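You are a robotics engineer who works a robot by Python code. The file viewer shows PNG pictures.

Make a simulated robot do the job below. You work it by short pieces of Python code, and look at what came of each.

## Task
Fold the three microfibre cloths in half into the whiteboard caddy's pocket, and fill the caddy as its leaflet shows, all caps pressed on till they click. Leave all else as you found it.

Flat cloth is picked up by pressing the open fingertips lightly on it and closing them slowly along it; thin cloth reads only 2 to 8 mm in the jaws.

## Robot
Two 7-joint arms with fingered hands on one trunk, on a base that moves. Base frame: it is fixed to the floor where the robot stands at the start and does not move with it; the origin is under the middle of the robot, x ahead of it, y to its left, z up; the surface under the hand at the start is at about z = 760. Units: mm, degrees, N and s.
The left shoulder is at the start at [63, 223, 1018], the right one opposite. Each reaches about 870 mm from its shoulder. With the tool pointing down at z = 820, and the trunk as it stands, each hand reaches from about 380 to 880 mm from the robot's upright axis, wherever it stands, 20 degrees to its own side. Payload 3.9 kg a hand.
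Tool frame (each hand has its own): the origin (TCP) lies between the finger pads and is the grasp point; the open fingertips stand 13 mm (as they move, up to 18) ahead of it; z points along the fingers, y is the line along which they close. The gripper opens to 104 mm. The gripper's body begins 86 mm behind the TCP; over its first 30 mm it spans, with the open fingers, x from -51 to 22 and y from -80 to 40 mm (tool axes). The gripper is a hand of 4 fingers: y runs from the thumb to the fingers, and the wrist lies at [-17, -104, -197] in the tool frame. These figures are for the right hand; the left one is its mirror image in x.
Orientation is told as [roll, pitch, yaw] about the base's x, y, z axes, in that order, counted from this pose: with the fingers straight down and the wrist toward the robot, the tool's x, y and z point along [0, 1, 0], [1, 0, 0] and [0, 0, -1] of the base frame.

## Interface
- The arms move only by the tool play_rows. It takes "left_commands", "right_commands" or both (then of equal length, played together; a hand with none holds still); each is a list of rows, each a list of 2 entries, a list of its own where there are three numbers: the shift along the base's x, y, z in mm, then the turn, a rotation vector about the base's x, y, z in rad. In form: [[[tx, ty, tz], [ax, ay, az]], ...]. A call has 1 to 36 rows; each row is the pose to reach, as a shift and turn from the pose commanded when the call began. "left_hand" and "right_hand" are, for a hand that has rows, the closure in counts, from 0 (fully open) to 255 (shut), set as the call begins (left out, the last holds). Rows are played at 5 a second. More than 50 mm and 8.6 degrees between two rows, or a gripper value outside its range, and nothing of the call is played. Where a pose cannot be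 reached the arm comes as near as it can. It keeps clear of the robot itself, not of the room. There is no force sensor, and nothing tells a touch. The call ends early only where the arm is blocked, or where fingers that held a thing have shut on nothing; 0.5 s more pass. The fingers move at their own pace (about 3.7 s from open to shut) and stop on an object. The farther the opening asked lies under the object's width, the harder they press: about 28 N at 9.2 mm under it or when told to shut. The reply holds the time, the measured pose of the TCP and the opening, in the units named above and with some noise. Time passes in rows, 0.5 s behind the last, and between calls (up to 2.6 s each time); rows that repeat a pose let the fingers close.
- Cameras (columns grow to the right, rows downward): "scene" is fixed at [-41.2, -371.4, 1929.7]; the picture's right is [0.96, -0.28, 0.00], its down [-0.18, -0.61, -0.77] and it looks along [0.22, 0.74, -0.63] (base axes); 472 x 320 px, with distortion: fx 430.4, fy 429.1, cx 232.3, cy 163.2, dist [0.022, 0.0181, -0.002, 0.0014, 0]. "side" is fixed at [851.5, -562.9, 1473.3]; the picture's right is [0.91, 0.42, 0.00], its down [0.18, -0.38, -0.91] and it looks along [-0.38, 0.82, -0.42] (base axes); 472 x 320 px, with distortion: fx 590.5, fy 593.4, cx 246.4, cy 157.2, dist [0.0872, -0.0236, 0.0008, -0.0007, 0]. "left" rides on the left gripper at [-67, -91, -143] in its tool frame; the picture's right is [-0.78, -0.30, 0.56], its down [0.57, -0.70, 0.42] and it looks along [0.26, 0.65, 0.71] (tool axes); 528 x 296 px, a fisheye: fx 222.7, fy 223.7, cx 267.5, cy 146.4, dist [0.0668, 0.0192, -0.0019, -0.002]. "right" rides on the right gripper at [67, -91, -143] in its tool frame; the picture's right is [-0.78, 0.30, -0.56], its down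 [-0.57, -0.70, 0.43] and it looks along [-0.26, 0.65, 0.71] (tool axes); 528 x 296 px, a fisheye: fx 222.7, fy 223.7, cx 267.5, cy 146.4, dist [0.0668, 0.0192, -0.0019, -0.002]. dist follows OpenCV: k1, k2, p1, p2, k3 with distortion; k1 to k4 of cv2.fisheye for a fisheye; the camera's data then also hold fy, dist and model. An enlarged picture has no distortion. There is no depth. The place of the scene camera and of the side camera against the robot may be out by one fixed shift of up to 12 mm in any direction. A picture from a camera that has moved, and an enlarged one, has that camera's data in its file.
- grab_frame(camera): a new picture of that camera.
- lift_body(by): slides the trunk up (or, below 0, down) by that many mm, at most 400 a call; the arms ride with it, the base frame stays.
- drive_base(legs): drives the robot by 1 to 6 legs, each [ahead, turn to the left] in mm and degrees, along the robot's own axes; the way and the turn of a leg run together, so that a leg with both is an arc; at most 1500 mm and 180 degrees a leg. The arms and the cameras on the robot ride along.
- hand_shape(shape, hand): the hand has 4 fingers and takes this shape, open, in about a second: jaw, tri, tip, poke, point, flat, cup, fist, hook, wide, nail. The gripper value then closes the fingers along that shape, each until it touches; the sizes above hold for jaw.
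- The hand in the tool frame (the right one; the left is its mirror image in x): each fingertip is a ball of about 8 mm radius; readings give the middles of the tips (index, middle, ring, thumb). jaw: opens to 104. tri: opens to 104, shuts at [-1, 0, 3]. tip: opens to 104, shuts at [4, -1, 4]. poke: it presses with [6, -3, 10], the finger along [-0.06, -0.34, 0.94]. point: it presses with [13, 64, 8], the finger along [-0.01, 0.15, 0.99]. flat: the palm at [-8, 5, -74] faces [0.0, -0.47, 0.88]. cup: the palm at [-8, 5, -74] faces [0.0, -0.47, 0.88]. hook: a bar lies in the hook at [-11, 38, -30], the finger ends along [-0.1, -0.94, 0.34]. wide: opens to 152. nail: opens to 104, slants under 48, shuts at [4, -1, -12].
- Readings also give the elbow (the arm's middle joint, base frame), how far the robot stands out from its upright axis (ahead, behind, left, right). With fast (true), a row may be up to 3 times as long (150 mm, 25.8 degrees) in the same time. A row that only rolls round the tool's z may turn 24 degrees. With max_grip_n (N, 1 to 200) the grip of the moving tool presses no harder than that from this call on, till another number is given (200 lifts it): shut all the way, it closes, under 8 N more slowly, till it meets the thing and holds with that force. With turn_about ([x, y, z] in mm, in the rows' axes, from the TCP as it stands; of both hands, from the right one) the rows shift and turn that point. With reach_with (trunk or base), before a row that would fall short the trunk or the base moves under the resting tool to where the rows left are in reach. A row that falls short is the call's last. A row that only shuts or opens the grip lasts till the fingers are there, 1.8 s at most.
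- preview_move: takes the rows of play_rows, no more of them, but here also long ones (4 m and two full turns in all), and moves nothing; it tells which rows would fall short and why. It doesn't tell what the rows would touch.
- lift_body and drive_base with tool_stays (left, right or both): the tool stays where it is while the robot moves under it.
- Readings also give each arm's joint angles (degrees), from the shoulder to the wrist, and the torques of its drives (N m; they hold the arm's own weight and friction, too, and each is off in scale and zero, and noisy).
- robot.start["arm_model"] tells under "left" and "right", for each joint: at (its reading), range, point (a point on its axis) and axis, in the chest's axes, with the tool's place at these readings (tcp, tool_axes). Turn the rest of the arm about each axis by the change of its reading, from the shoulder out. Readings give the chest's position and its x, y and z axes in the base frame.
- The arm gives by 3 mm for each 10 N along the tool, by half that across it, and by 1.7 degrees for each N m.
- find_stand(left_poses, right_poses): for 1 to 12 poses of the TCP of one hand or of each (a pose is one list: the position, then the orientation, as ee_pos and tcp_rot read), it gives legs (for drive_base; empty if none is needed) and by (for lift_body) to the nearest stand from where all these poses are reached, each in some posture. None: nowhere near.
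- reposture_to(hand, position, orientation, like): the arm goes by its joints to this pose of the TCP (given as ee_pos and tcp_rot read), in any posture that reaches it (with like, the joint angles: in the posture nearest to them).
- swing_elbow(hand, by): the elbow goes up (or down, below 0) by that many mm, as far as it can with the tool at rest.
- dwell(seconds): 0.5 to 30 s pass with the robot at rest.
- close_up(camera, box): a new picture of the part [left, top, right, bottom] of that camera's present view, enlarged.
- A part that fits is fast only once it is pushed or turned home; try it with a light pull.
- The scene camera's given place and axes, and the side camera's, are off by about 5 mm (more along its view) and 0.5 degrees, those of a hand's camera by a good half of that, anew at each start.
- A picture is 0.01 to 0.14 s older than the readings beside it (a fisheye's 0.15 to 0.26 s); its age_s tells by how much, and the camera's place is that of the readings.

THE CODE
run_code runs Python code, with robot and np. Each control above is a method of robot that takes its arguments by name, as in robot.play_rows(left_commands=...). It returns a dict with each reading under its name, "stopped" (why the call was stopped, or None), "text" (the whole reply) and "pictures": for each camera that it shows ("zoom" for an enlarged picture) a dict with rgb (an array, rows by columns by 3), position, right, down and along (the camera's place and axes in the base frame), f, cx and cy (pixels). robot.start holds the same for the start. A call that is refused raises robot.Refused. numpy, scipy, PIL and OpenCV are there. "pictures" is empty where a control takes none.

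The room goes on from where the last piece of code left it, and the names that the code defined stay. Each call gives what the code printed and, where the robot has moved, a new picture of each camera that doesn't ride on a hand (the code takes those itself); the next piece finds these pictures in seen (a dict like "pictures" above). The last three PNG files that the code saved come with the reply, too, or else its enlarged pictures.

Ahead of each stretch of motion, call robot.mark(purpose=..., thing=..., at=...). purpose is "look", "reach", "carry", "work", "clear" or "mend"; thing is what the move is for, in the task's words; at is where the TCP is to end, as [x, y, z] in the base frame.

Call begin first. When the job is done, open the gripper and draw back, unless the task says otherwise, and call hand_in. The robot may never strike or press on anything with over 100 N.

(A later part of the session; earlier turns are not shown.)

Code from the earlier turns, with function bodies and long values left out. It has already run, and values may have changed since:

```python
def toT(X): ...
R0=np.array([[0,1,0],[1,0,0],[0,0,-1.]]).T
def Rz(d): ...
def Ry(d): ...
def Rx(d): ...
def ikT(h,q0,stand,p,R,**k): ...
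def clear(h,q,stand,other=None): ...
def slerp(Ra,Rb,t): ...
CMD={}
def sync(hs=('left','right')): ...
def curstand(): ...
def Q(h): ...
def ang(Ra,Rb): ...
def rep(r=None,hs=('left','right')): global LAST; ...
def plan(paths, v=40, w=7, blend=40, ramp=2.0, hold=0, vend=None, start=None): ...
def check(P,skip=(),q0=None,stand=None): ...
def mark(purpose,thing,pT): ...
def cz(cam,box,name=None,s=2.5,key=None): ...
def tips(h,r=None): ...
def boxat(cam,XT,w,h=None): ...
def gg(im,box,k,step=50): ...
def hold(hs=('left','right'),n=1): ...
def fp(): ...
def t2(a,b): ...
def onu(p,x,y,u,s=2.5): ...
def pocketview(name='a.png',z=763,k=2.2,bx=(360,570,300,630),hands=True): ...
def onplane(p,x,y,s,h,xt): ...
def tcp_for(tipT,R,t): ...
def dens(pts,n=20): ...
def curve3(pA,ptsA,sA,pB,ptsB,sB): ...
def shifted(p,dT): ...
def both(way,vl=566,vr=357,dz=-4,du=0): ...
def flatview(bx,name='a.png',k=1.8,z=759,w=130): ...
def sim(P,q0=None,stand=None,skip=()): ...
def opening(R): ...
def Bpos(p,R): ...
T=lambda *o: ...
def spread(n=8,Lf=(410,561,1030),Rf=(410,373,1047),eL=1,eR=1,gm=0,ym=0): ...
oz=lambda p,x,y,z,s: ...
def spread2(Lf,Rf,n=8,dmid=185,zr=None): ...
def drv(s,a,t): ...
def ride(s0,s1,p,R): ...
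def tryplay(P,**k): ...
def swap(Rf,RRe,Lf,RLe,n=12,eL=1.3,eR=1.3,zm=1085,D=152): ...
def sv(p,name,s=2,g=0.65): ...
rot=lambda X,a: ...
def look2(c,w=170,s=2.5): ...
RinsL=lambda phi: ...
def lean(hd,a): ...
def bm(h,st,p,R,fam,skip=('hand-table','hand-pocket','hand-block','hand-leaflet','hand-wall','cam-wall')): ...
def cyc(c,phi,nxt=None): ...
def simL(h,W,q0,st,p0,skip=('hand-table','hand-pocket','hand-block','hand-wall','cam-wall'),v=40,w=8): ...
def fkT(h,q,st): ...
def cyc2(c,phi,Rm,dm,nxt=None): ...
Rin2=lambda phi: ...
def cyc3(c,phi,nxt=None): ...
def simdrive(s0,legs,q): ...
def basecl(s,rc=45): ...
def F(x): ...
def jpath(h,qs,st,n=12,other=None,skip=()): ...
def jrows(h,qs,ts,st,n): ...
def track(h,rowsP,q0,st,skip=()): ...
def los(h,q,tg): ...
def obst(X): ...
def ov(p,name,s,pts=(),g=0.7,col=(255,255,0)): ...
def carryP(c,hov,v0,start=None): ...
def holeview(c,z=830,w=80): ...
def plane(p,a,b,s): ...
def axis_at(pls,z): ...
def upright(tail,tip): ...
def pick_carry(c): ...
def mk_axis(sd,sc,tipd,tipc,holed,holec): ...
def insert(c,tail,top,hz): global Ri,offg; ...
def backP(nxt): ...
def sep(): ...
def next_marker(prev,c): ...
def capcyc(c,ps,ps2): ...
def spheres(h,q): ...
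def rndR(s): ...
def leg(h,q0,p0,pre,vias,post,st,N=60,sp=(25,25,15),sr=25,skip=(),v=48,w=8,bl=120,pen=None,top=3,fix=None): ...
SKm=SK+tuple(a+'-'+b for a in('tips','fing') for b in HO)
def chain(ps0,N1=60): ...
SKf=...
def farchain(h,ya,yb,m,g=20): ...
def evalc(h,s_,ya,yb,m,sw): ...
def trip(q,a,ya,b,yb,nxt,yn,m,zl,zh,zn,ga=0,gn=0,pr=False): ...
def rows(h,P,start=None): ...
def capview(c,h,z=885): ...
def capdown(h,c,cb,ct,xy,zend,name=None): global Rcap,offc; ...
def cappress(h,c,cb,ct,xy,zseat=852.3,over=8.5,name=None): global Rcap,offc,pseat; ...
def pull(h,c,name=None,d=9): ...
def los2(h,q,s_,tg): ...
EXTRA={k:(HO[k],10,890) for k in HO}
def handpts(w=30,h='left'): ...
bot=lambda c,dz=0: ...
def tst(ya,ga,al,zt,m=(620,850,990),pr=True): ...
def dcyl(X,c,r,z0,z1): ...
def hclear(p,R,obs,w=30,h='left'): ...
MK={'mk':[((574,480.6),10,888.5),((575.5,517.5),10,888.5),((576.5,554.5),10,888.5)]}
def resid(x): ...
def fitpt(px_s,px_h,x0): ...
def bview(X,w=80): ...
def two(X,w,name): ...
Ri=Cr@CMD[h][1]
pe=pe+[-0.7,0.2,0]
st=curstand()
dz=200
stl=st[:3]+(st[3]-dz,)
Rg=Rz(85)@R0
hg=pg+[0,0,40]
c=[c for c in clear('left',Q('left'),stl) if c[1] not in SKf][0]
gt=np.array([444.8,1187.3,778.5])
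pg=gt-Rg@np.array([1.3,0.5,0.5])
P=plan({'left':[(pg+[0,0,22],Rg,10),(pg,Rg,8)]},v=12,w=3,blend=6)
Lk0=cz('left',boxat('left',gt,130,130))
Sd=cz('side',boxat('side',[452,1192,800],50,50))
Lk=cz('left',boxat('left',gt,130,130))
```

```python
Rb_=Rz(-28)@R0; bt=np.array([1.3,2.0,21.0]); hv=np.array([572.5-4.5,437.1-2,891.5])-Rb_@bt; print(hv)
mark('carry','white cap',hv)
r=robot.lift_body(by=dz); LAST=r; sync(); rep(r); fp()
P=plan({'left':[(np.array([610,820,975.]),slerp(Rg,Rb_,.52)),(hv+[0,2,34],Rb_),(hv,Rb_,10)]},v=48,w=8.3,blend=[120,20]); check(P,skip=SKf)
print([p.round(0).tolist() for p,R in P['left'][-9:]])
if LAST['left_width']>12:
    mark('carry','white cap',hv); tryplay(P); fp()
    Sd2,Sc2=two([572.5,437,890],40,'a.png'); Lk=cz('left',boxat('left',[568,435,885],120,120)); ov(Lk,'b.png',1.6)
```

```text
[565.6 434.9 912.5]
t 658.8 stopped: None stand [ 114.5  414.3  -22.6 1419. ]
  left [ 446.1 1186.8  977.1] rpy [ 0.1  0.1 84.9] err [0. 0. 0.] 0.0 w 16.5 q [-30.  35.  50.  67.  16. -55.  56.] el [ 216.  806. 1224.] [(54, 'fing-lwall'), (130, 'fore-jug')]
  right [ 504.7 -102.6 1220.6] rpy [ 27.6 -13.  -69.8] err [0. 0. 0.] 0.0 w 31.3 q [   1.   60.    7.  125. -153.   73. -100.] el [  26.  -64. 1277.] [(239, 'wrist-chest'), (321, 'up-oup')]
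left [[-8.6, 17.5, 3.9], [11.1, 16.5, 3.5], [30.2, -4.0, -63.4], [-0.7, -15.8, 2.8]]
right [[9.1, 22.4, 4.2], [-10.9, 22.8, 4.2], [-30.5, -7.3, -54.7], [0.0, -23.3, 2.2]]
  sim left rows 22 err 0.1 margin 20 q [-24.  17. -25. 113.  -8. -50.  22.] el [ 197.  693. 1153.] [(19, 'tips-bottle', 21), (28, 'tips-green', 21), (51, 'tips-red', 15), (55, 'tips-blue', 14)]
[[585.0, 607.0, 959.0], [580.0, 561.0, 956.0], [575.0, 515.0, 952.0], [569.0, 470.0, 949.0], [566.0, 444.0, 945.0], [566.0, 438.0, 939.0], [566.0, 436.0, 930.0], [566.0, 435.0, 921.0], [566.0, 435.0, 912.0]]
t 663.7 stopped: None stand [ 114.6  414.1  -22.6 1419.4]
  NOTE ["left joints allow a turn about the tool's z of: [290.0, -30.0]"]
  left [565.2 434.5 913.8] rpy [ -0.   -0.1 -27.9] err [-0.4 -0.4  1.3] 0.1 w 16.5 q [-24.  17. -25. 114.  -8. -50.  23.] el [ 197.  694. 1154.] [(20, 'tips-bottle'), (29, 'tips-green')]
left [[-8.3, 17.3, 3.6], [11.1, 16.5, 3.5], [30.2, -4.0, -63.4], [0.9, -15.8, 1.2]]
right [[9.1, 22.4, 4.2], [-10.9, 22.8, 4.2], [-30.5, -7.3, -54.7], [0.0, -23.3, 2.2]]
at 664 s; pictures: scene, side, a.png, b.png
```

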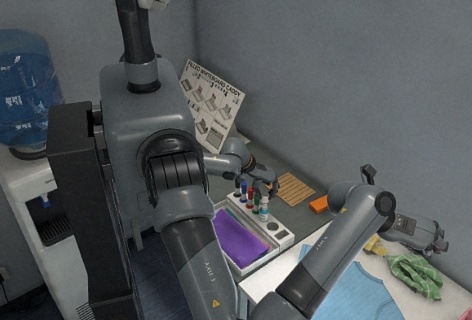

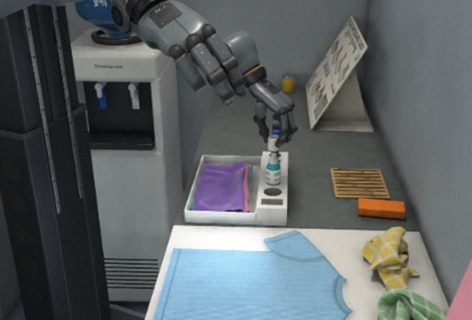

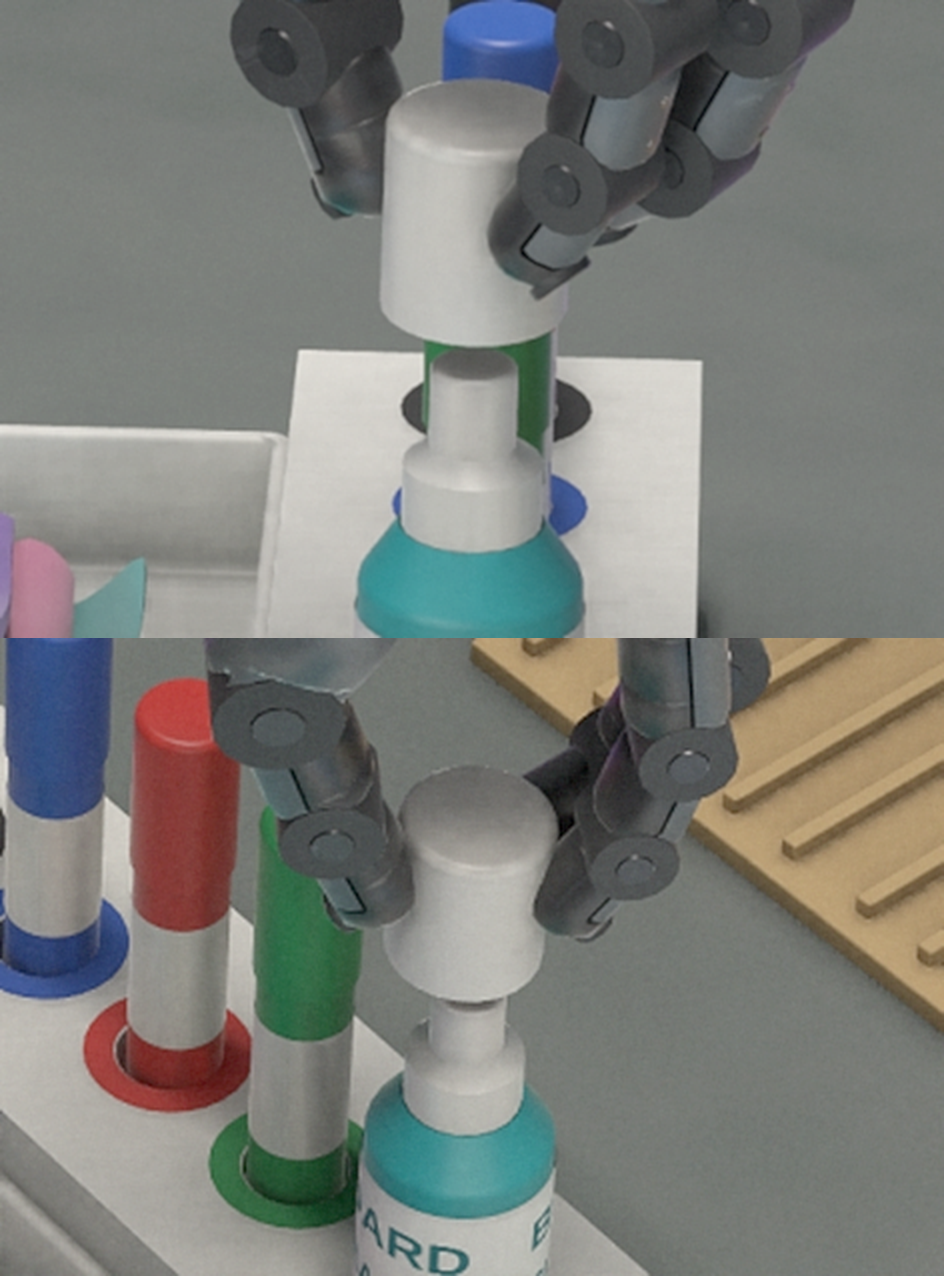

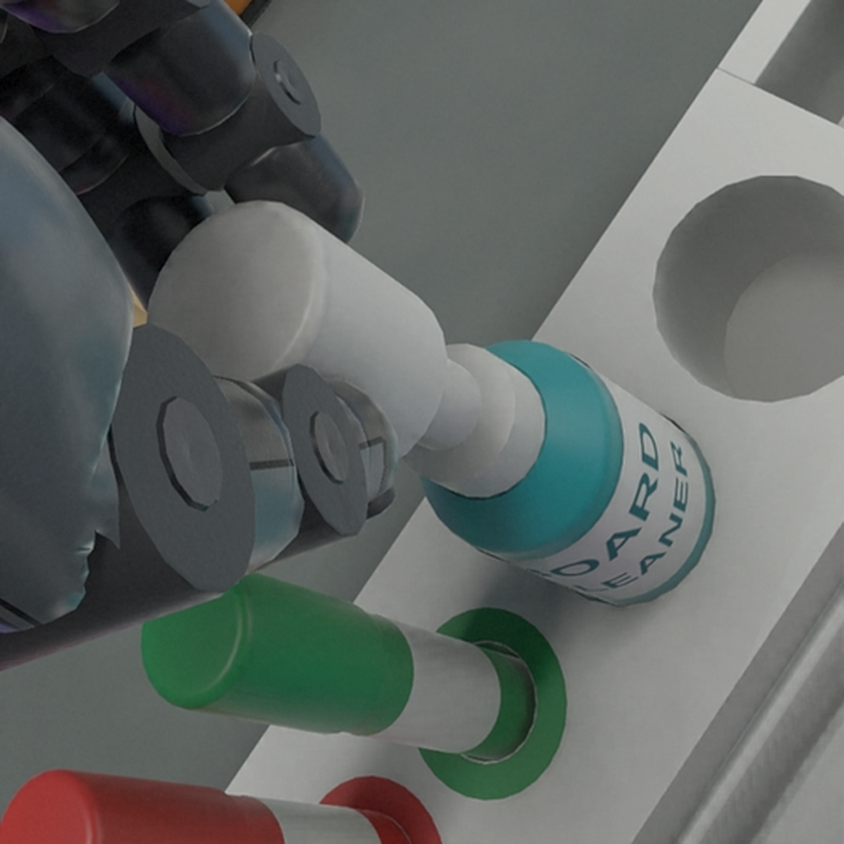

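```python
cb=T((Sd2,473,305,2),(Sc2,463,307.5,2)); ct=T((Sd2,479,117,2),(Sc2,478,182,2)); c1=T((Sd2,473,463,2),(Sc2,465.5,424,2)); c0=T((Sd2,471.5,521,2),(Sc2,463.5,456,2))
print(cb,ct,c1,c0); Cr=upright(cb[0],ct[0]); print(ang(Cr,np.eye(3)))
```

```text
(array([572.5, 439.4, 891.1]), [0.1, 0.1]) (array([572.9, 438.2, 922. ]), [0.2, 0.2]) (array([572.4, 436.6, 865.9]), [0.9, 0.9]) (array([572.7, 437.1, 856.6]), [0.2, 0.2])
2.344130221920935
at 664 s; pictures: none, as the robot has not moved
```

```python
sync(('left',)); h='left'
cb0=np.array([572.5,439.3,891.0]); ct0=np.array([572.9,438.3,922.3])
Cr=upright(cb0,ct0); Rcap=Cr@CMD[h][1]; offc=Cr@(cb0-CMD[h][0]); xy=(572.5,437.2)
pseat=np.array([*xy,856.2])-offc; print(pseat,ang(Cr,np.eye(3)))
P=plan({h:[(np.array([*xy,885.5])-offc,Rcap,4),(pseat+[-.3,.3,12],Rcap,7),(pseat+[-.3,.3,1],Rcap,4),(pseat+[-1.6,1.6,-10],Rcap,3.5)]},v=8,w=2.5,blend=1.5,hold=1); check(P,skip=SKm+('tips-bottle','fing-bottle'))
mark('work','white cap, press on till it clicks',pseat); tryplay(P); fp()
Sd2,Sc2=two([572.5,437,868],40,'a.png'); Lk=cz('left',boxat('left',[568,435,865],120,120)); ov(Lk,'b.png',1.6)
```

```text
[564.9 433.1 879. ] 1.9707701190639817
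  sim left rows 12 err 0.1 margin 31 q [-24.  15. -25. 105.  -9. -40.  23.] el [ 195.  686. 1152.] [(78, 'fore-chest', 0), (84, 'elbow-chest', 9), (115, 'hand-black', 10), (230, 'elbow-jug', 1)]
t 666.2 stopped: None stand [ 111.8  414.   -22.6 1419.6]
  NOTE ["left joints allow a turn about the tool's z of: [300.0, -20.0]"]
  left [565.2 432.8 878. ] rpy [ -1.5  -2.2 -28. ] err [ 1.8 -1.9  9. ] 0.7 w 17.3 q [-24.  16. -25. 106.  -8. -41.  23.] el [ 196.  688. 1152.] [(-17, 'tips-bottle'), (17, 'tips-green')]
left [[-8.3, 17.3, 3.6], [11.1, 16.5, 3.5], [30.2, -4.0, -63.4], [-0.2, -15.4, 1.9]]
right [[9.1, 22.4, 4.2], [-10.9, 22.8, 4.2], [-30.5, -7.3, -54.7], [0.0, -23.3, 2.2]]
at 666 s; pictures: scene, side, a.png, b.png
```

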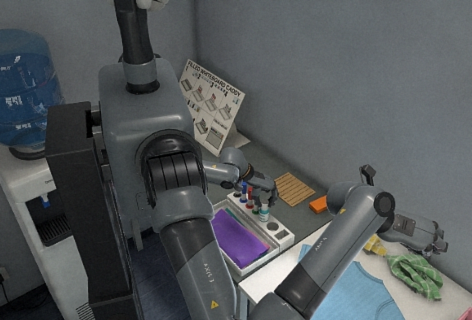

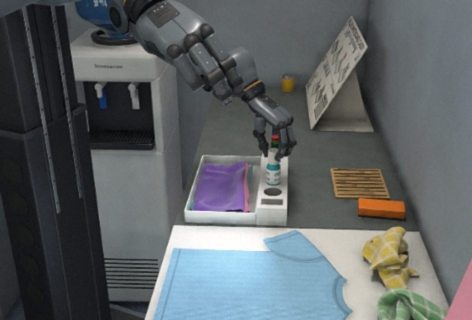

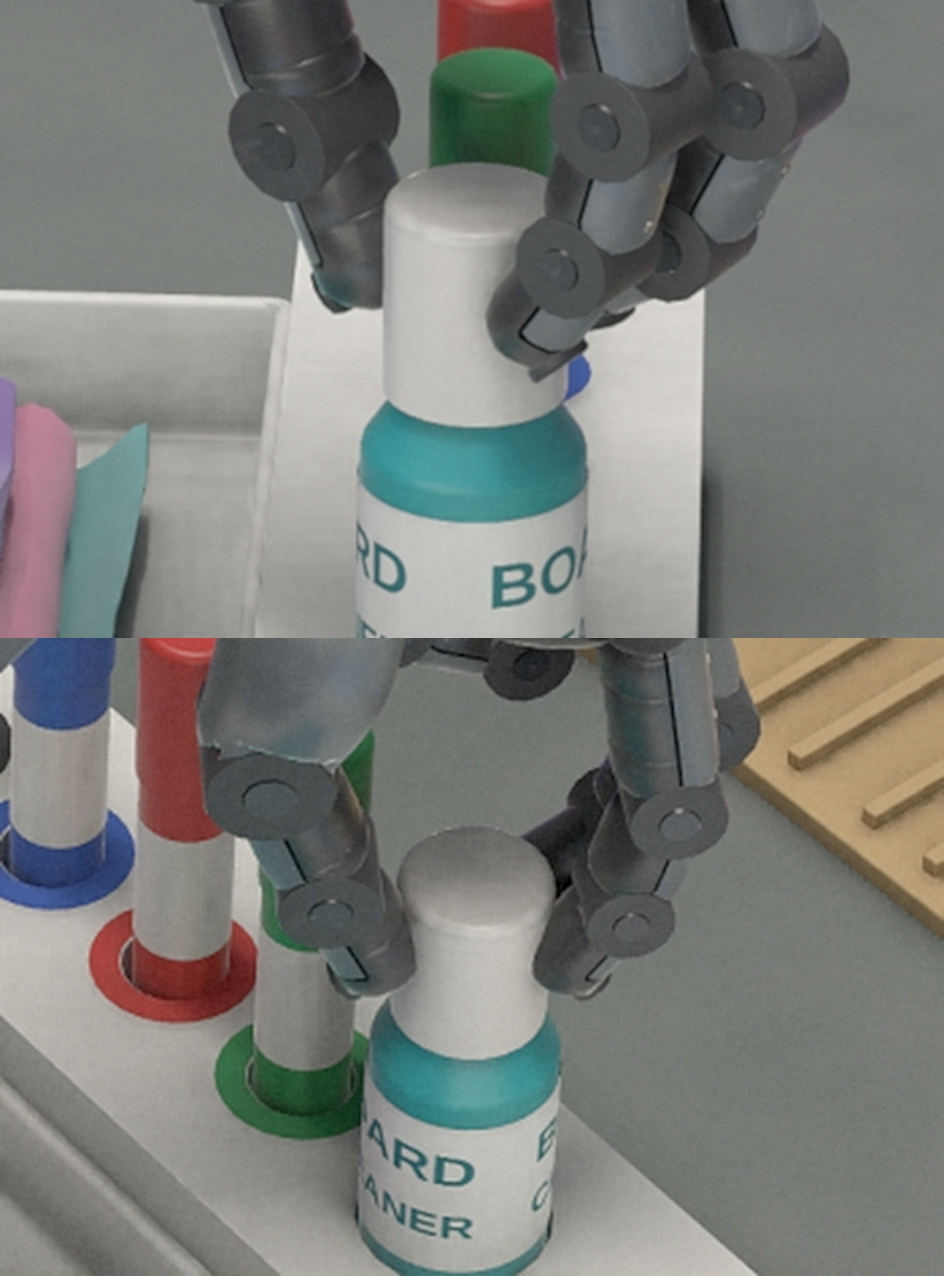

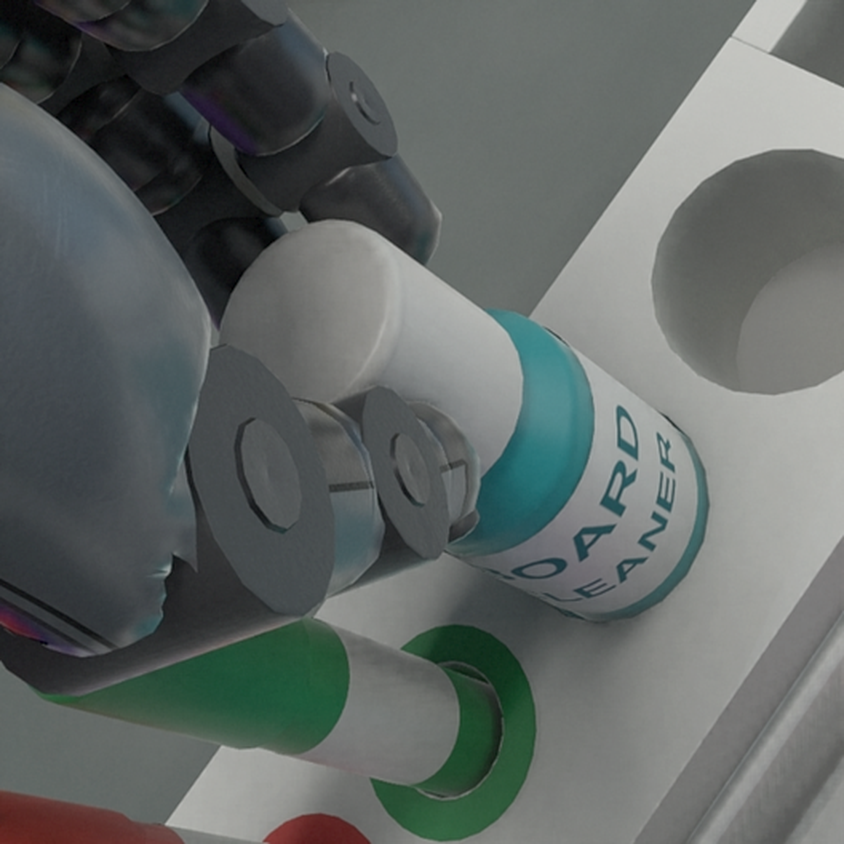

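```python
print(T((Sd2,476,387,2),(Sc2,468.5,364,2)),T((Sd2,477,200,2),(Sc2,476,244,2)))
pull('left','white',name='white cap, light pull',d=8) if False else None
P={'left':[(pseat+[0,0,z],Rcap) for z in(-3,2,5.5,8)]}
mark('work','white cap, light pull',P['left'][-1][0]); tryplay(P)
Sd2,Sc2=two([572.5,437,845],56,'a.png')
```

```text
(array([573. , 437.6, 856.5]), [0.1, 0.1]) (array([572.4, 437.1, 887.2]), [0.5, 0.5])
t 667.4 stopped: None stand [ 114.6  414.   -22.6 1419.4]
  NOTE ["left joints allow a turn about the tool's z of: [300.0, -20.0]"]
  left [564.8 432.9 886.1] rpy [ -1.5  -1.4 -28. ] err [-0.1 -0.2 -0.9] 0.3 w 17.0 q [-24.  16. -25. 108.  -8. -43.  23.] el [ 195.  690. 1153.] [(-7, 'tips-bottle'), (17, 'tips-green')]
at 667 s; pictures: scene, side, a.png
```

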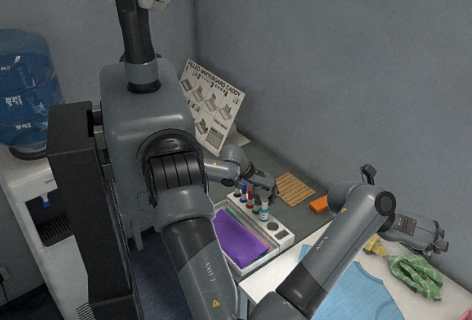

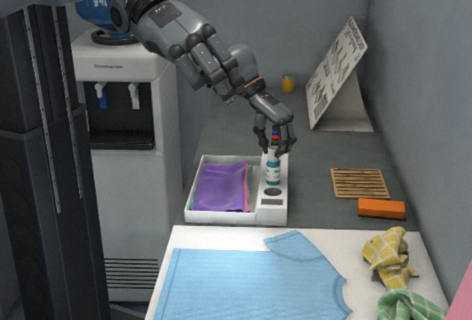

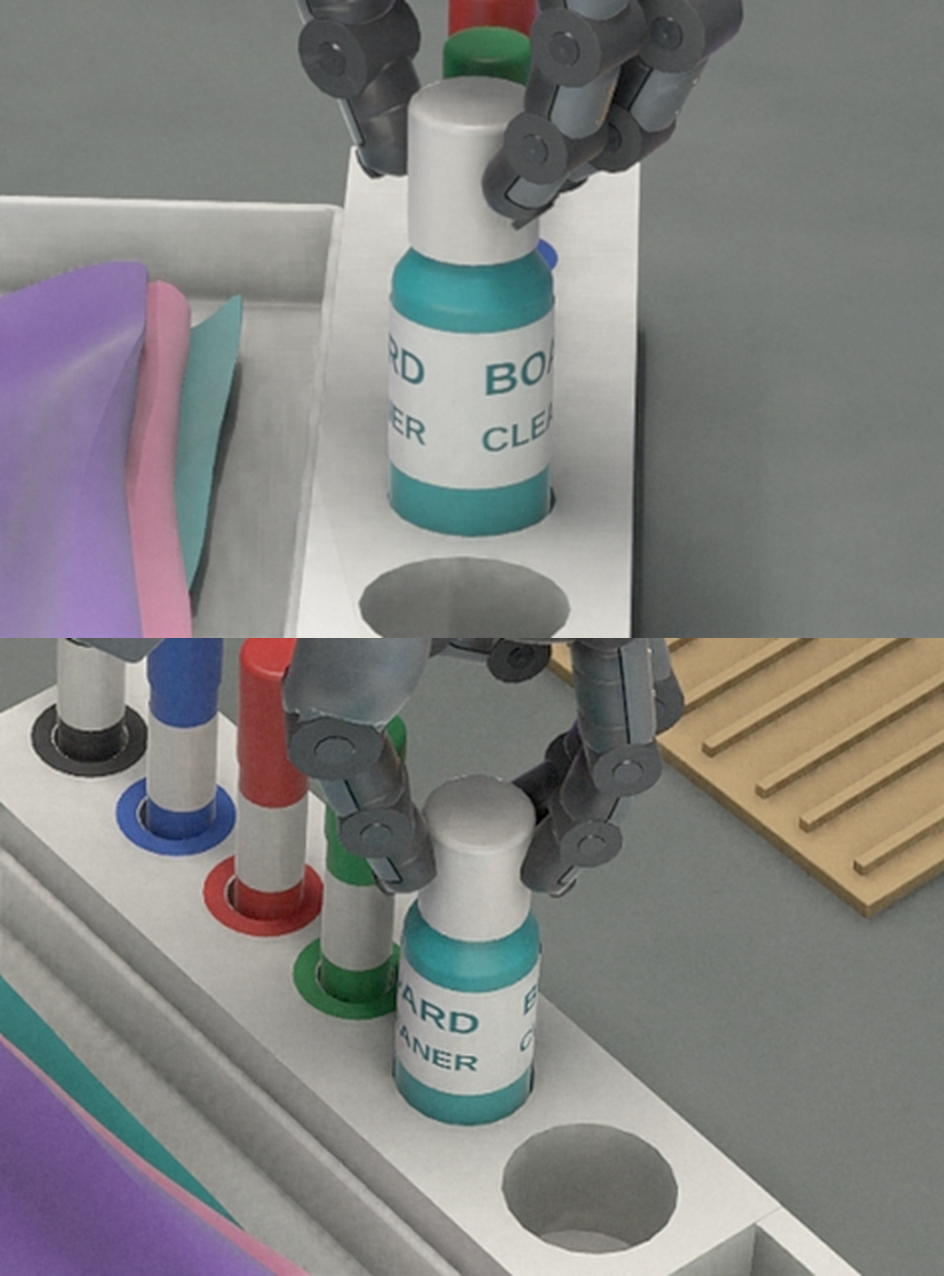

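```python
pS=pseat+[0,0,0.5]
P=plan({'left':[(pS,Rcap,4)]},v=6,w=2)
mark('carry','spray bottle, back on its seat',pS); tryplay(P,quiet=True)
mark('clear','white cap',pS+[0,0,40])
tryplay(hold(('left',),3),lh=150); fp()
EXTRA['bottle']=((573,437.5),18,888)
CB={'bottle':[((573,437.5),18,847),((573,437.5),14.5,887.5)],'mk':MK['mk']}
def planecl(p,R,w):
    L=handpts(w); X=p+L[:,:3]@R.T; o=obst(X)
    return {k:round(float((o[k]-L[:,3]).min())) for k in('lwall','leaflet','block','pocket','table')}
for ga in(10,15,20,25):
    print(ga,[(ya,hclear(np.array([572,389.3,815.5])-Rz(ya)@Rx(ga)@R0@np.array([1,1,.5]),Rz(ya)@Rx(ga)@R0,CB,w=54)['bottle']) for ya in(-60,-45,-30,-15,0,15)])
R=Rz(-30)@Rx(20)@R0; print(planecl(np.array([572,389.3,815.5])-R@[1,1,.5],R,54))
for ya in(20,30,40,50,60):
  for ga in(15,20): R=Rz(ya)@Rx(ga)@R0; print(ya,ga,planecl(np.array([619.5,1250.5,809.5])-R@[1,1,.5],R,56))
```

```text
t 670.1 stopped: None stand [ 114.3  413.9  -22.6 1419.4]
  NOTE ["left joints allow a turn about the tool's z of: [300.0, -20.0]"]
  left [565.  432.6 879.5] rpy [ -1.5  -1.5 -28. ] err [ 0.1 -0.5 -0. ] 0.3 w 42.9 q [-24.  16. -25. 107.  -8. -42.  23.] el [ 196.  688. 1152.] [(-15, 'tips-bottle'), (16, 'tips-green')]
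left [[-9.0, 28.6, 3.9], [10.8, 29.0, 3.4], [30.1, -7.0, -54.6], [-0.4, -30.5, 3.0]]
right [[9.1, 22.4, 4.2], [-10.9, 22.8, 4.2], [-30.5, -7.3, -54.7], [0.0, -23.3, 2.2]]
10 [(-60, -1.8), (-45, 4.4), (-30, 0.4), (-15, -1.3), (0, -1.9), (15, -6.0)]
15 [(-60, -0.7), (-45, 6.2), (-30, 3.4), (-15, 2.6), (0, 2.1), (15, -1.8)]
20 [(-60, -0.4), (-45, 8.5), (-30, 6.8), (-15, 6.6), (0, 6.3), (15, 2.5)]
25 [(-60, -0.5), (-45, 8.6), (-30, 10.5), (-15, 10.8), (0, 10.6), (15, 7.0)]
{'lwall': 886, 'leaflet': 473, 'block': -2, 'pocket': 17, 'table': 43}
20 15 {'lwall': 13, 'leaflet': 42, 'block': 501, 'pocket': 503, 'table': 38}
20 20 {'lwall': 17, 'leaflet': 41, 'block': 490, 'pocket': 491, 'table': 37}
30 15 {'lwall': 11, 'leaflet': 43, 'block': 495, 'pocket': 498, 'table': 38}
30 20 {'lwall': 15, 'leaflet': 42, 'block': 484, 'pocket': 487, 'table': 37}
40 15 {'lwall': 10, 'leaflet': 44, 'block': 492, 'pocket': 498, 'table': 38}
40 20 {'lwall': 12, 'leaflet': 43, 'block': 482, 'pocket': 489, 'table': 37}
50 15 {'lwall': 6, 'leaflet': 47, 'block': 494, 'pocket': 503, 'table': 38}
50 20 {'lwall': 7, 'leaflet': 46, 'block': 486, 'pocket': 496, 'table': 37}
60 15 {'lwall': 2, 'leaflet': 51, 'block': 501, 'pocket': 513, 'table': 38}
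60 20 {'lwall': 4, 'leaflet': 50, 'block': 495, 'pocket': 508, 'table': 37}
at 670 s; pictures: scene, side
```

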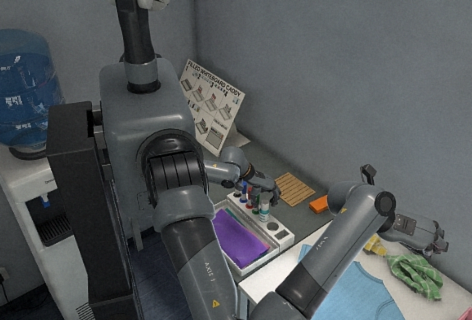

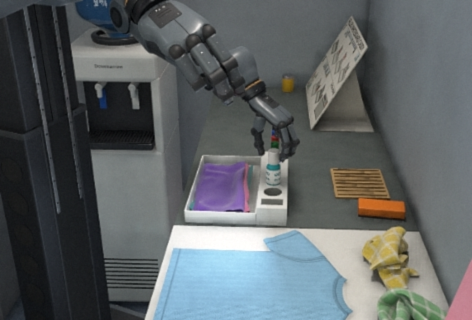

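```python
st=curstand(); gt=np.array([611.3,1243.5,808.])
SKj=SKm+('tips-bottle','fing-bottle','hand-lwall','fing-lwall','tips-lwall')
for ya,al,dz in[(30,0,260),(30,0,300),(40,0,260),(40,0,300),(40,-6,260),(45,-8,240),(45,-8,280)]:
    stl=st[:3]+(st[3]-dz,); Rg=Rz(ya)@Rx(22)@Ry(al)@R0; pg=gt-Rg@np.array([1,1,0.5]); hg=pg-Rg[:,2]*45
    P=plan({'left':[(pS+[0,-3,40],Rcap,14),(np.array([640,820,1020.]),slerp(Rcap,Rg,.45)),(hg+[0,0,dz],Rg)]},v=48,w=8.3,blend=[12,120])
    o=track('left',P['left'],Q('left'),st,SKj); q=o[4][-1]; q2,e=ikT('left',q,stl,pg,Rg)
    f=lambda q:[c for c in clear('left',q,stl) if c[1] not in SKj][0]
    print((ya,al,dz),len(P['left']),o[:4],round(e,1),q2.round(0),f(q),f(q2),planecl(pg+[8,7,0],Rg,56)['lwall'])
    for yb in(-25,):
        Rb_=Rz(yb)@Rx(22)@Ry(al)@R0; hv=np.array([567.5,387,866.])
        P2=plan({'left':[(np.array([620,800,1010.]),slerp(Rg,Rb_,.5)),(hv+[0,-4,95],Rb_),(hv,Rb_,14)]},v=48,w=8.3,blend=[120,25],start={'left':(pg+[0,0,dz],Rg)})
        o2=track('left',P2['left'],q2,st,SKj); q4,e=ikT('left',o2[4][-1],st,hv-[0,0,48],Rb_); print('      ',yb,len(P2['left']),o2[:4],round(e,1),q4.round(0),[c for c in clear('left',q4,st,Q('right')) if c[1] not in SKj][:2])
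```

```text
(30, 0, 260) 22 (np.float64(0.1), 20, (76, 'fore-chest'), 13) 0.0 [-10.  68.  22.  31.  54. -38. -12.] (68, 'fing-leaflet') (57, 'fing-leaflet') 16
       -25 27 (np.float64(0.1), 19, (48, 'fore-chest'), 17) 0.0 [ -7.  14. -44.  80. -42. -56.  56.] [(79, 'elbow-chest'), (281, 'fing-wall')]
(30, 0, 300) 22 (np.float64(0.1), 20, (76, 'fore-chest'), 12) 0.0 [-19.  70.  28.  41.  53. -43.  -7.] (68, 'fing-leaflet') (57, 'fing-leaflet') 16
       -25 27 (np.float64(0.1), 19, (48, 'fore-chest'), 15) 0.0 [ -7.  13. -44.  80. -42. -56.  56.] [(78, 'elbow-chest'), (281, 'fing-wall')]
(40, 0, 260) 22 (np.float64(0.1), 20, (76, 'fore-chest'), 14) 0.0 [ -3.  68.  20.  26.  42. -40.   2.] (68, 'fing-leaflet') (59, 'fing-leaflet') 12
       -25 27 (np.float64(0.1), 20, (49, 'fore-chest'), 18) 0.0 [ -7.  14. -45.  80. -42. -56.  56.] [(80, 'elbow-chest'), (280, 'elbow-disp')]
(40, 0, 300) 22 (np.float64(0.1), 20, (76, 'fore-chest'), 13) 0.0 [-13.  69.  27.  38.  42. -46.   6.] (68, 'fing-leaflet') (59, 'fing-leaflet') 12
       -25 27 (np.float64(0.1), 20, (50, 'fore-chest'), 16) 0.0 [ -6.  14. -45.  80. -41. -56.  57.] [(82, 'elbow-chest'), (280, 'elbow-disp')]
(40, -6, 260) 22 (np.float64(0.1), 20, (76, 'fore-chest'), 11) 0.0 [-15.  63.  28.  41.  35. -37.  10.] (75, 'fing-leaflet') (63, 'fing-leaflet') 14
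       -25 27 (np.float64(0.1), 20, (42, 'fore-chest'), 15) 0.1 [-13.   8. -36.  78. -57. -45.  57.] [(56, 'elbow-chest'), (286, 'fing-wall')]
(45, -8, 240) 22 (np.float64(0.1), 20, (76, 'fore-chest'), 12) 0.0 [-11.  61.  27.  36.  26. -34.  17.] (77, 'fing-leaflet') (65, 'fing-leaflet') 13
       -25 27 (np.float64(0.1), 21, (42, 'fore-chest'), 16) 0.1 [-15.   7. -35.  77. -61. -42.  59.] [(51, 'elbow-chest'), (175, 'hand-black')]
(45, -8, 280) 22 (np.float64(0.1), 20, (76, 'fore-chest'), 11) 0.0 [-17.  62.  31.  45.  28. -40.  18.] (77, 'fing-leaflet') (65, 'fing-leaflet') 13
       -25 27 (np.float64(0.1), 21, (43, 'fore-chest'), 14) 0.1 [-15.   7. -35.  77. -61. -42.  60.] [(52, 'elbow-chest'), (175, 'hand-black')]
at 670 s; pictures: none, as the robot has not moved
```

```python
dz=300; stl=st[:3]+(st[3]-dz,); Rg=Rz(35)@Rx(22)@Ry(-3)@R0; pg=gt-Rg@np.array([1,1,0.5]); hg=pg-Rg[:,2]*48
P=plan({'left':[(pS+[0,-3,40],Rcap,14),(np.array([635,820,1020.]),slerp(Rcap,Rg,.45)),(hg+[0,0,dz],Rg)]},v=48,w=8.3,blend=[12,120]); check(P,skip=SKj)
cl=[hclear(p+[5,2,0],R,MK,w=56)['mk'] for p,R in P['left'][:9]]; print(cl)
mark('reach','magnets jar',pg); tryplay(P,lh=116)
c=[c for c in clear('left',Q('left'),stl) if c[1] not in SKj][0]; c2=clear('right',Q('right'),stl)[0]; print(c,c2)
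if c[0]>25:
    r=robot.lift_body(by=-dz); LAST=r; sync(); rep(r)
    Sd=cz('side',boxat('side',[619,1250,825],60,60)); Lk=cz('left',boxat('left',gt,150,150))
    ov(Sd,'a.png',2,[toT(t) for t in tips('left')],g=.55); ov(Lk,'b.png',2,[toT(t) for t in tips('left')],g=.6)
```

```text
sim left rows 22 err 0.1 margin 19 q [-28.  68.  37.  56.  44. -49.   7.] el [ 306.  869. 1336.] [(76, 'fore-chest', 2), (86, 'elbow-chest', 0), (95, 'elbow-jug', 16), (140, 'fing-leaflet', 12)]
[27.5, 30.4, 35.0, 32.7, 39.6, 49.1, 67.7, 99.5, 138.7]
t 674.9 stopped: None stand [ 114.8  414.2  -22.6 1419.2]
  NOTE ["left joints allow a turn about the tool's z of: [30.0, -70.0]"]
  left [ 619.9 1225.9 1151.9] rpy [21.8 -2.4 33.6] err [ 0.5 -0.  -0.6] 0.5 w 55.1 q [-27.  68.  37.  56.  44. -50.   6.] el [ 308.  869. 1335.] [(39, 'fing-lwall'), (145, 'elbow-jug')]
(73, 'fing-leaflet') (151, 'tips-table')
t 679.0 stopped: None stand [ 114.5  414.3  -22.6 1119.2]
  left [ 620.  1225.9  852.9] rpy [21.9 -2.6 34. ] err [0. 0. 0.] 0.0 w 55.1 q [-28.  68.  37.  56.  44. -49.   7.] el [ 307.  869. 1037.] [(39, 'fing-lwall'), (72, 'fing-leaflet')]
  right [ 505.1 -102.7  922.1] rpy [ 27.6 -13.  -69.8] err [0. 0. 0.] 0.0 w 31.3 q [   1.   60.    7.  125. -153.   74. -100.] el [ 26. -63. 977.] [(151, 'tips-table'), (239, 'wrist-chest')]
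at 679 s; pictures: scene, side, a.png, b.png
```

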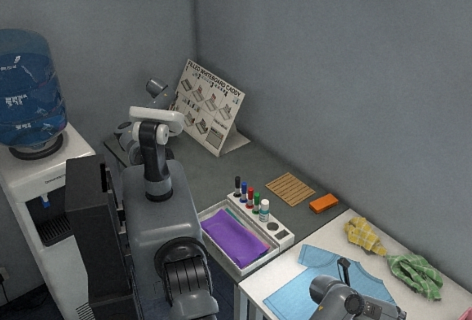

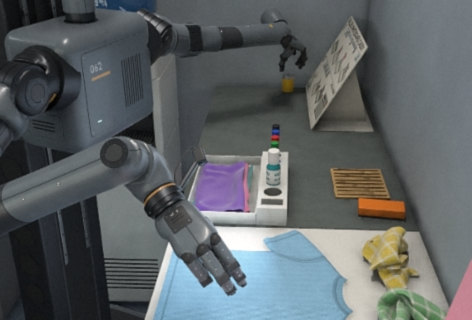

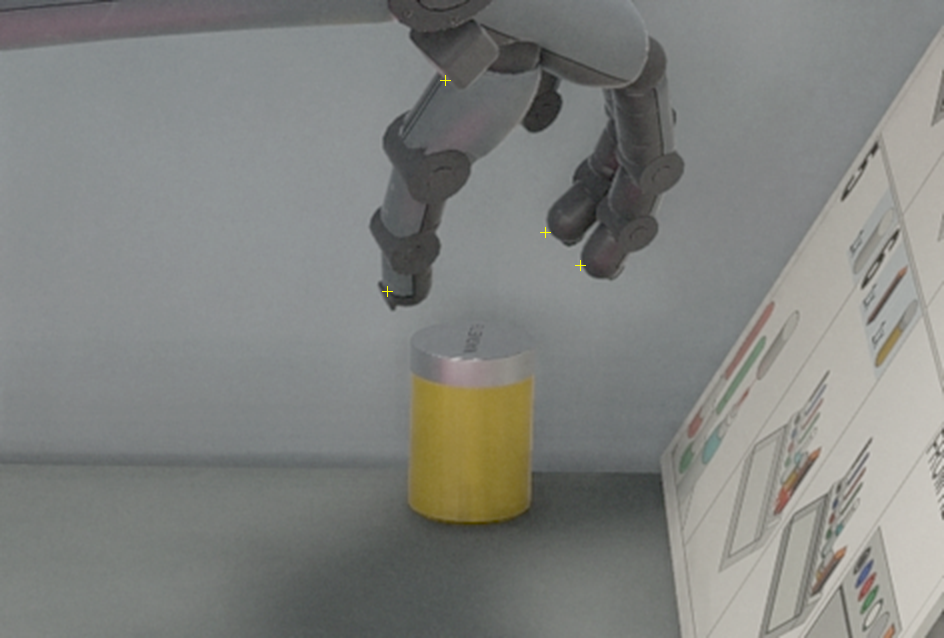

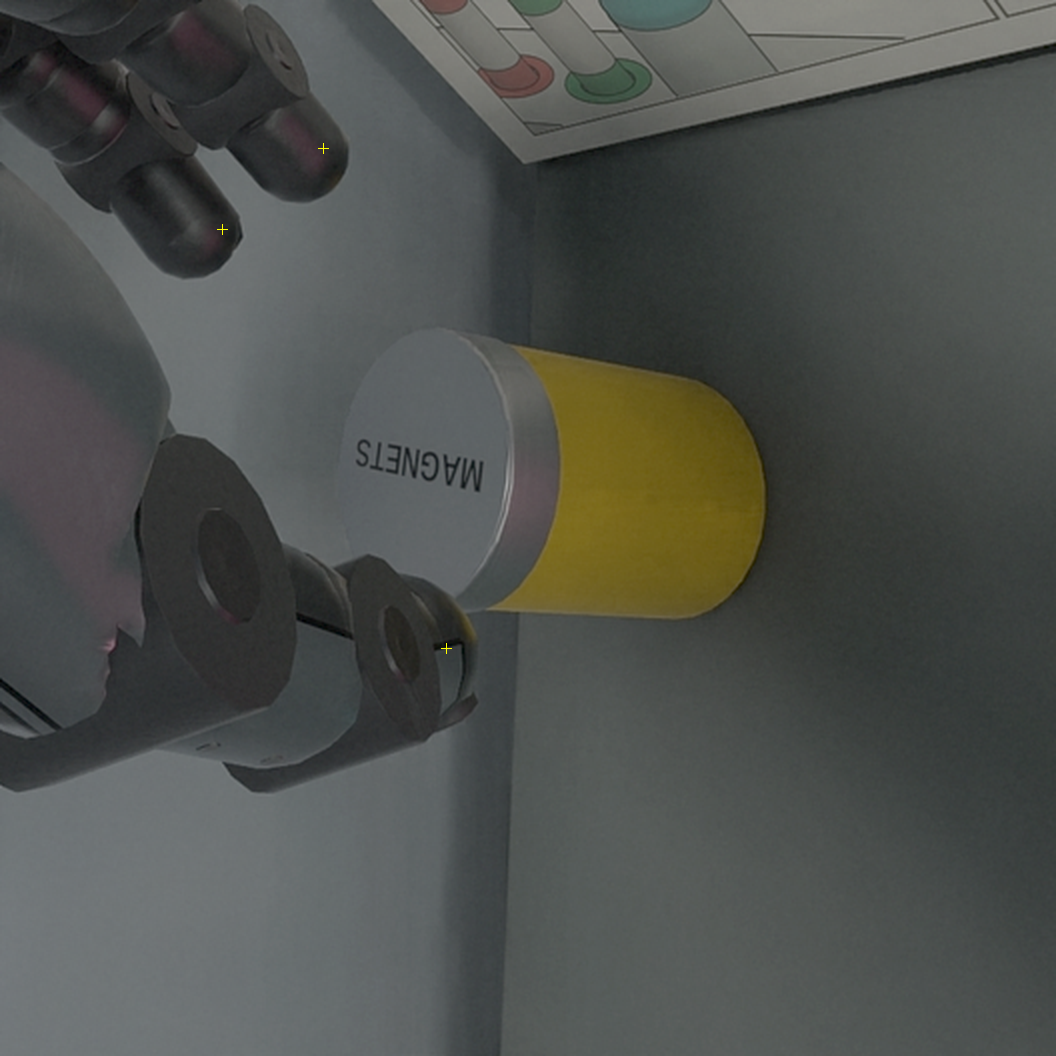

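```python
for dx in(0,16): print(oz(Lk,424+dx,467,818,2),oz(Lk,678+dx,498,757,2))
print(oz(Sd,473,341,818,2),oz(Sd,470,501,757,2))
```

```text
[ 610.9 1248.8  818. ] [ 609.8 1250.9  757. ]
[ 611.  1244.9  818. ] [ 609.9 1247.3  757. ]
[ 619.4 1247.5  818. ] [ 620.1 1258.   757. ]
at 679 s; pictures: none, as the robot has not moved
```

```python
gt=np.array([611.2,1244.5,808.5]); pg=gt-Rg@np.array([1,1,0.5]); print(pg)
P=plan({'left':[(pg-Rg[:,2]*25,Rg,12),(pg,Rg,8)]},v=14,w=3,blend=6); check(P,skip=SKj)
mark('reach','magnets jar',pg); tryplay(P)
Sd=cz('side',boxat('side',[619,1250,810],50,50)); Lk=cz('left',boxat('left',gt,140,140))
ov(Sd,'a.png',2,g=.55); ov(Lk,'b.png',1.5,g=.55)
```

```text
[ 611.  1243.   808.5]
  sim left rows 7 err 0.1 margin 39 q [-21.  67.  31.  45.  45. -42.   2.] el [ 327.  861. 1025.] [(60, 'fing-leaflet', 6), (74, 'elbow-disp', 0), (146, 'elbow-jug', 0), (226, 'fing-wall', 0)]
t 680.7 stopped: None stand [ 114.6  414.2  -22.6 1119.2]
  NOTE ["left joints allow a turn about the tool's z of: [10.0, -60.0]"]
  left [ 611.  1242.8  807.5] rpy [22.  -2.8 33.5] err [-0.  -0.2 -1. ] 0.4 w 55.1 q [-21.  67.  31.  45.  46. -42.   2.] el [ 327.  861. 1024.] [(23, 'fing-lwall'), (38, 'tips-table')]
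at 681 s; pictures: scene, side, a.png, b.png
```

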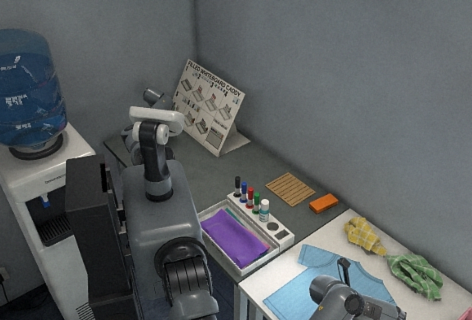

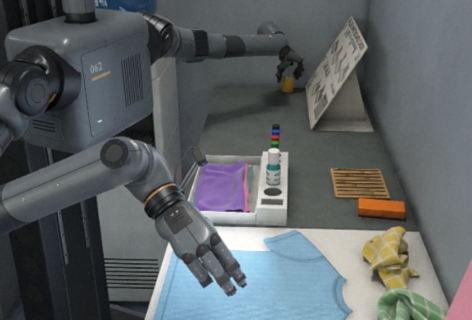

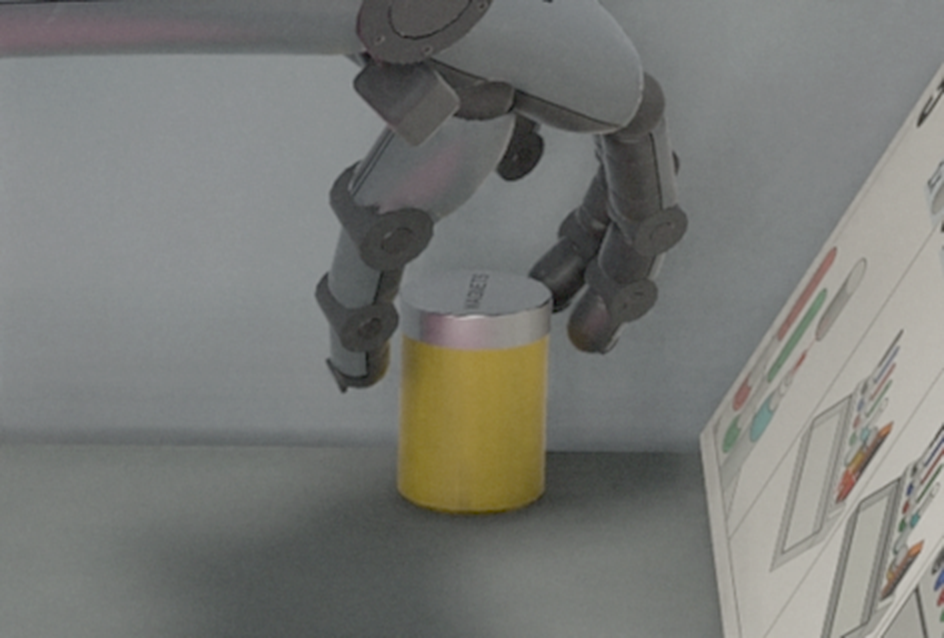

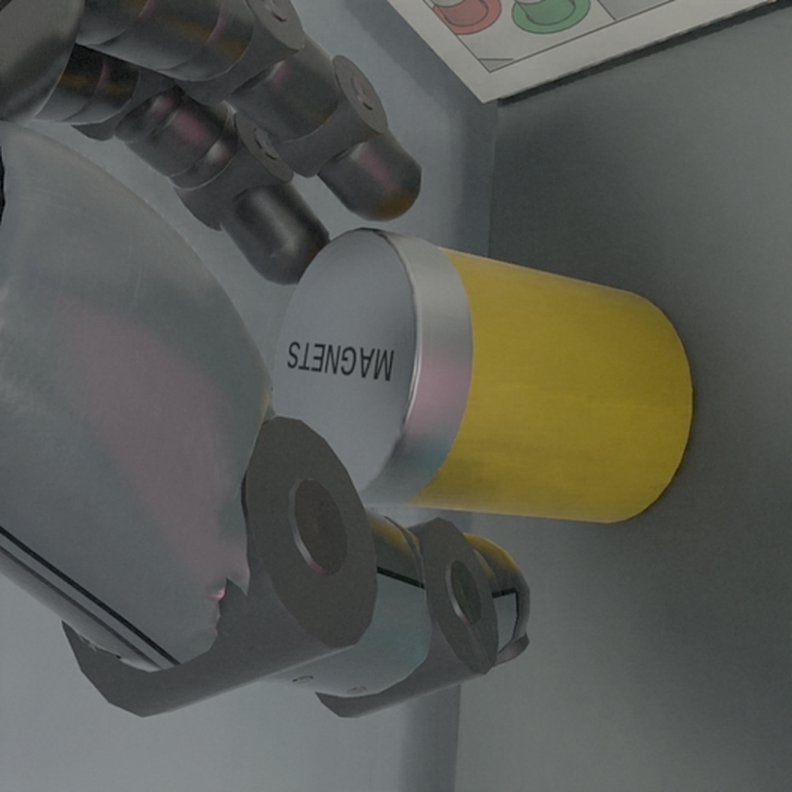

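```python
pg=pg+[0,0,1.2]
mark('reach','magnets jar',pg); tryplay({'left':[(pg,Rg)]*5},lh=255,max_grip_n=22); fp()
Sd=cz('side',boxat('side',[619,1250,810],50,50)); Lk=cz('left',boxat('left',gt,140,140))
ov(Sd,'a.png',2,g=.55); ov(Lk,'b.png',1.5,g=.55)
```

```text
t 682.2 stopped: None stand [ 114.6  414.4  -22.6 1119.2]
  NOTE ["left joints allow a turn about the tool's z of: [10.0, -60.0]"]
  left [ 610.8 1243.1  808.7] rpy [22.1 -2.8 33.5] err [-0.1  0.1 -1. ] 0.4 w 34.8 q [-21.  67.  31.  45.  45. -42.   2.] el [ 327.  861. 1024.] [(22, 'fing-lwall'), (40, 'tips-table')]
left [[-8.8, 24.8, 4.1], [10.9, 26.6, 4.6], [29.8, -7.0, -58.7], [1.3, -25.7, 3.1]]
right [[9.1, 22.4, 4.2], [-10.9, 22.8, 4.2], [-30.5, -7.3, -54.7], [0.0, -23.3, 2.2]]
at 682 s; pictures: scene, side, a.png, b.png
```

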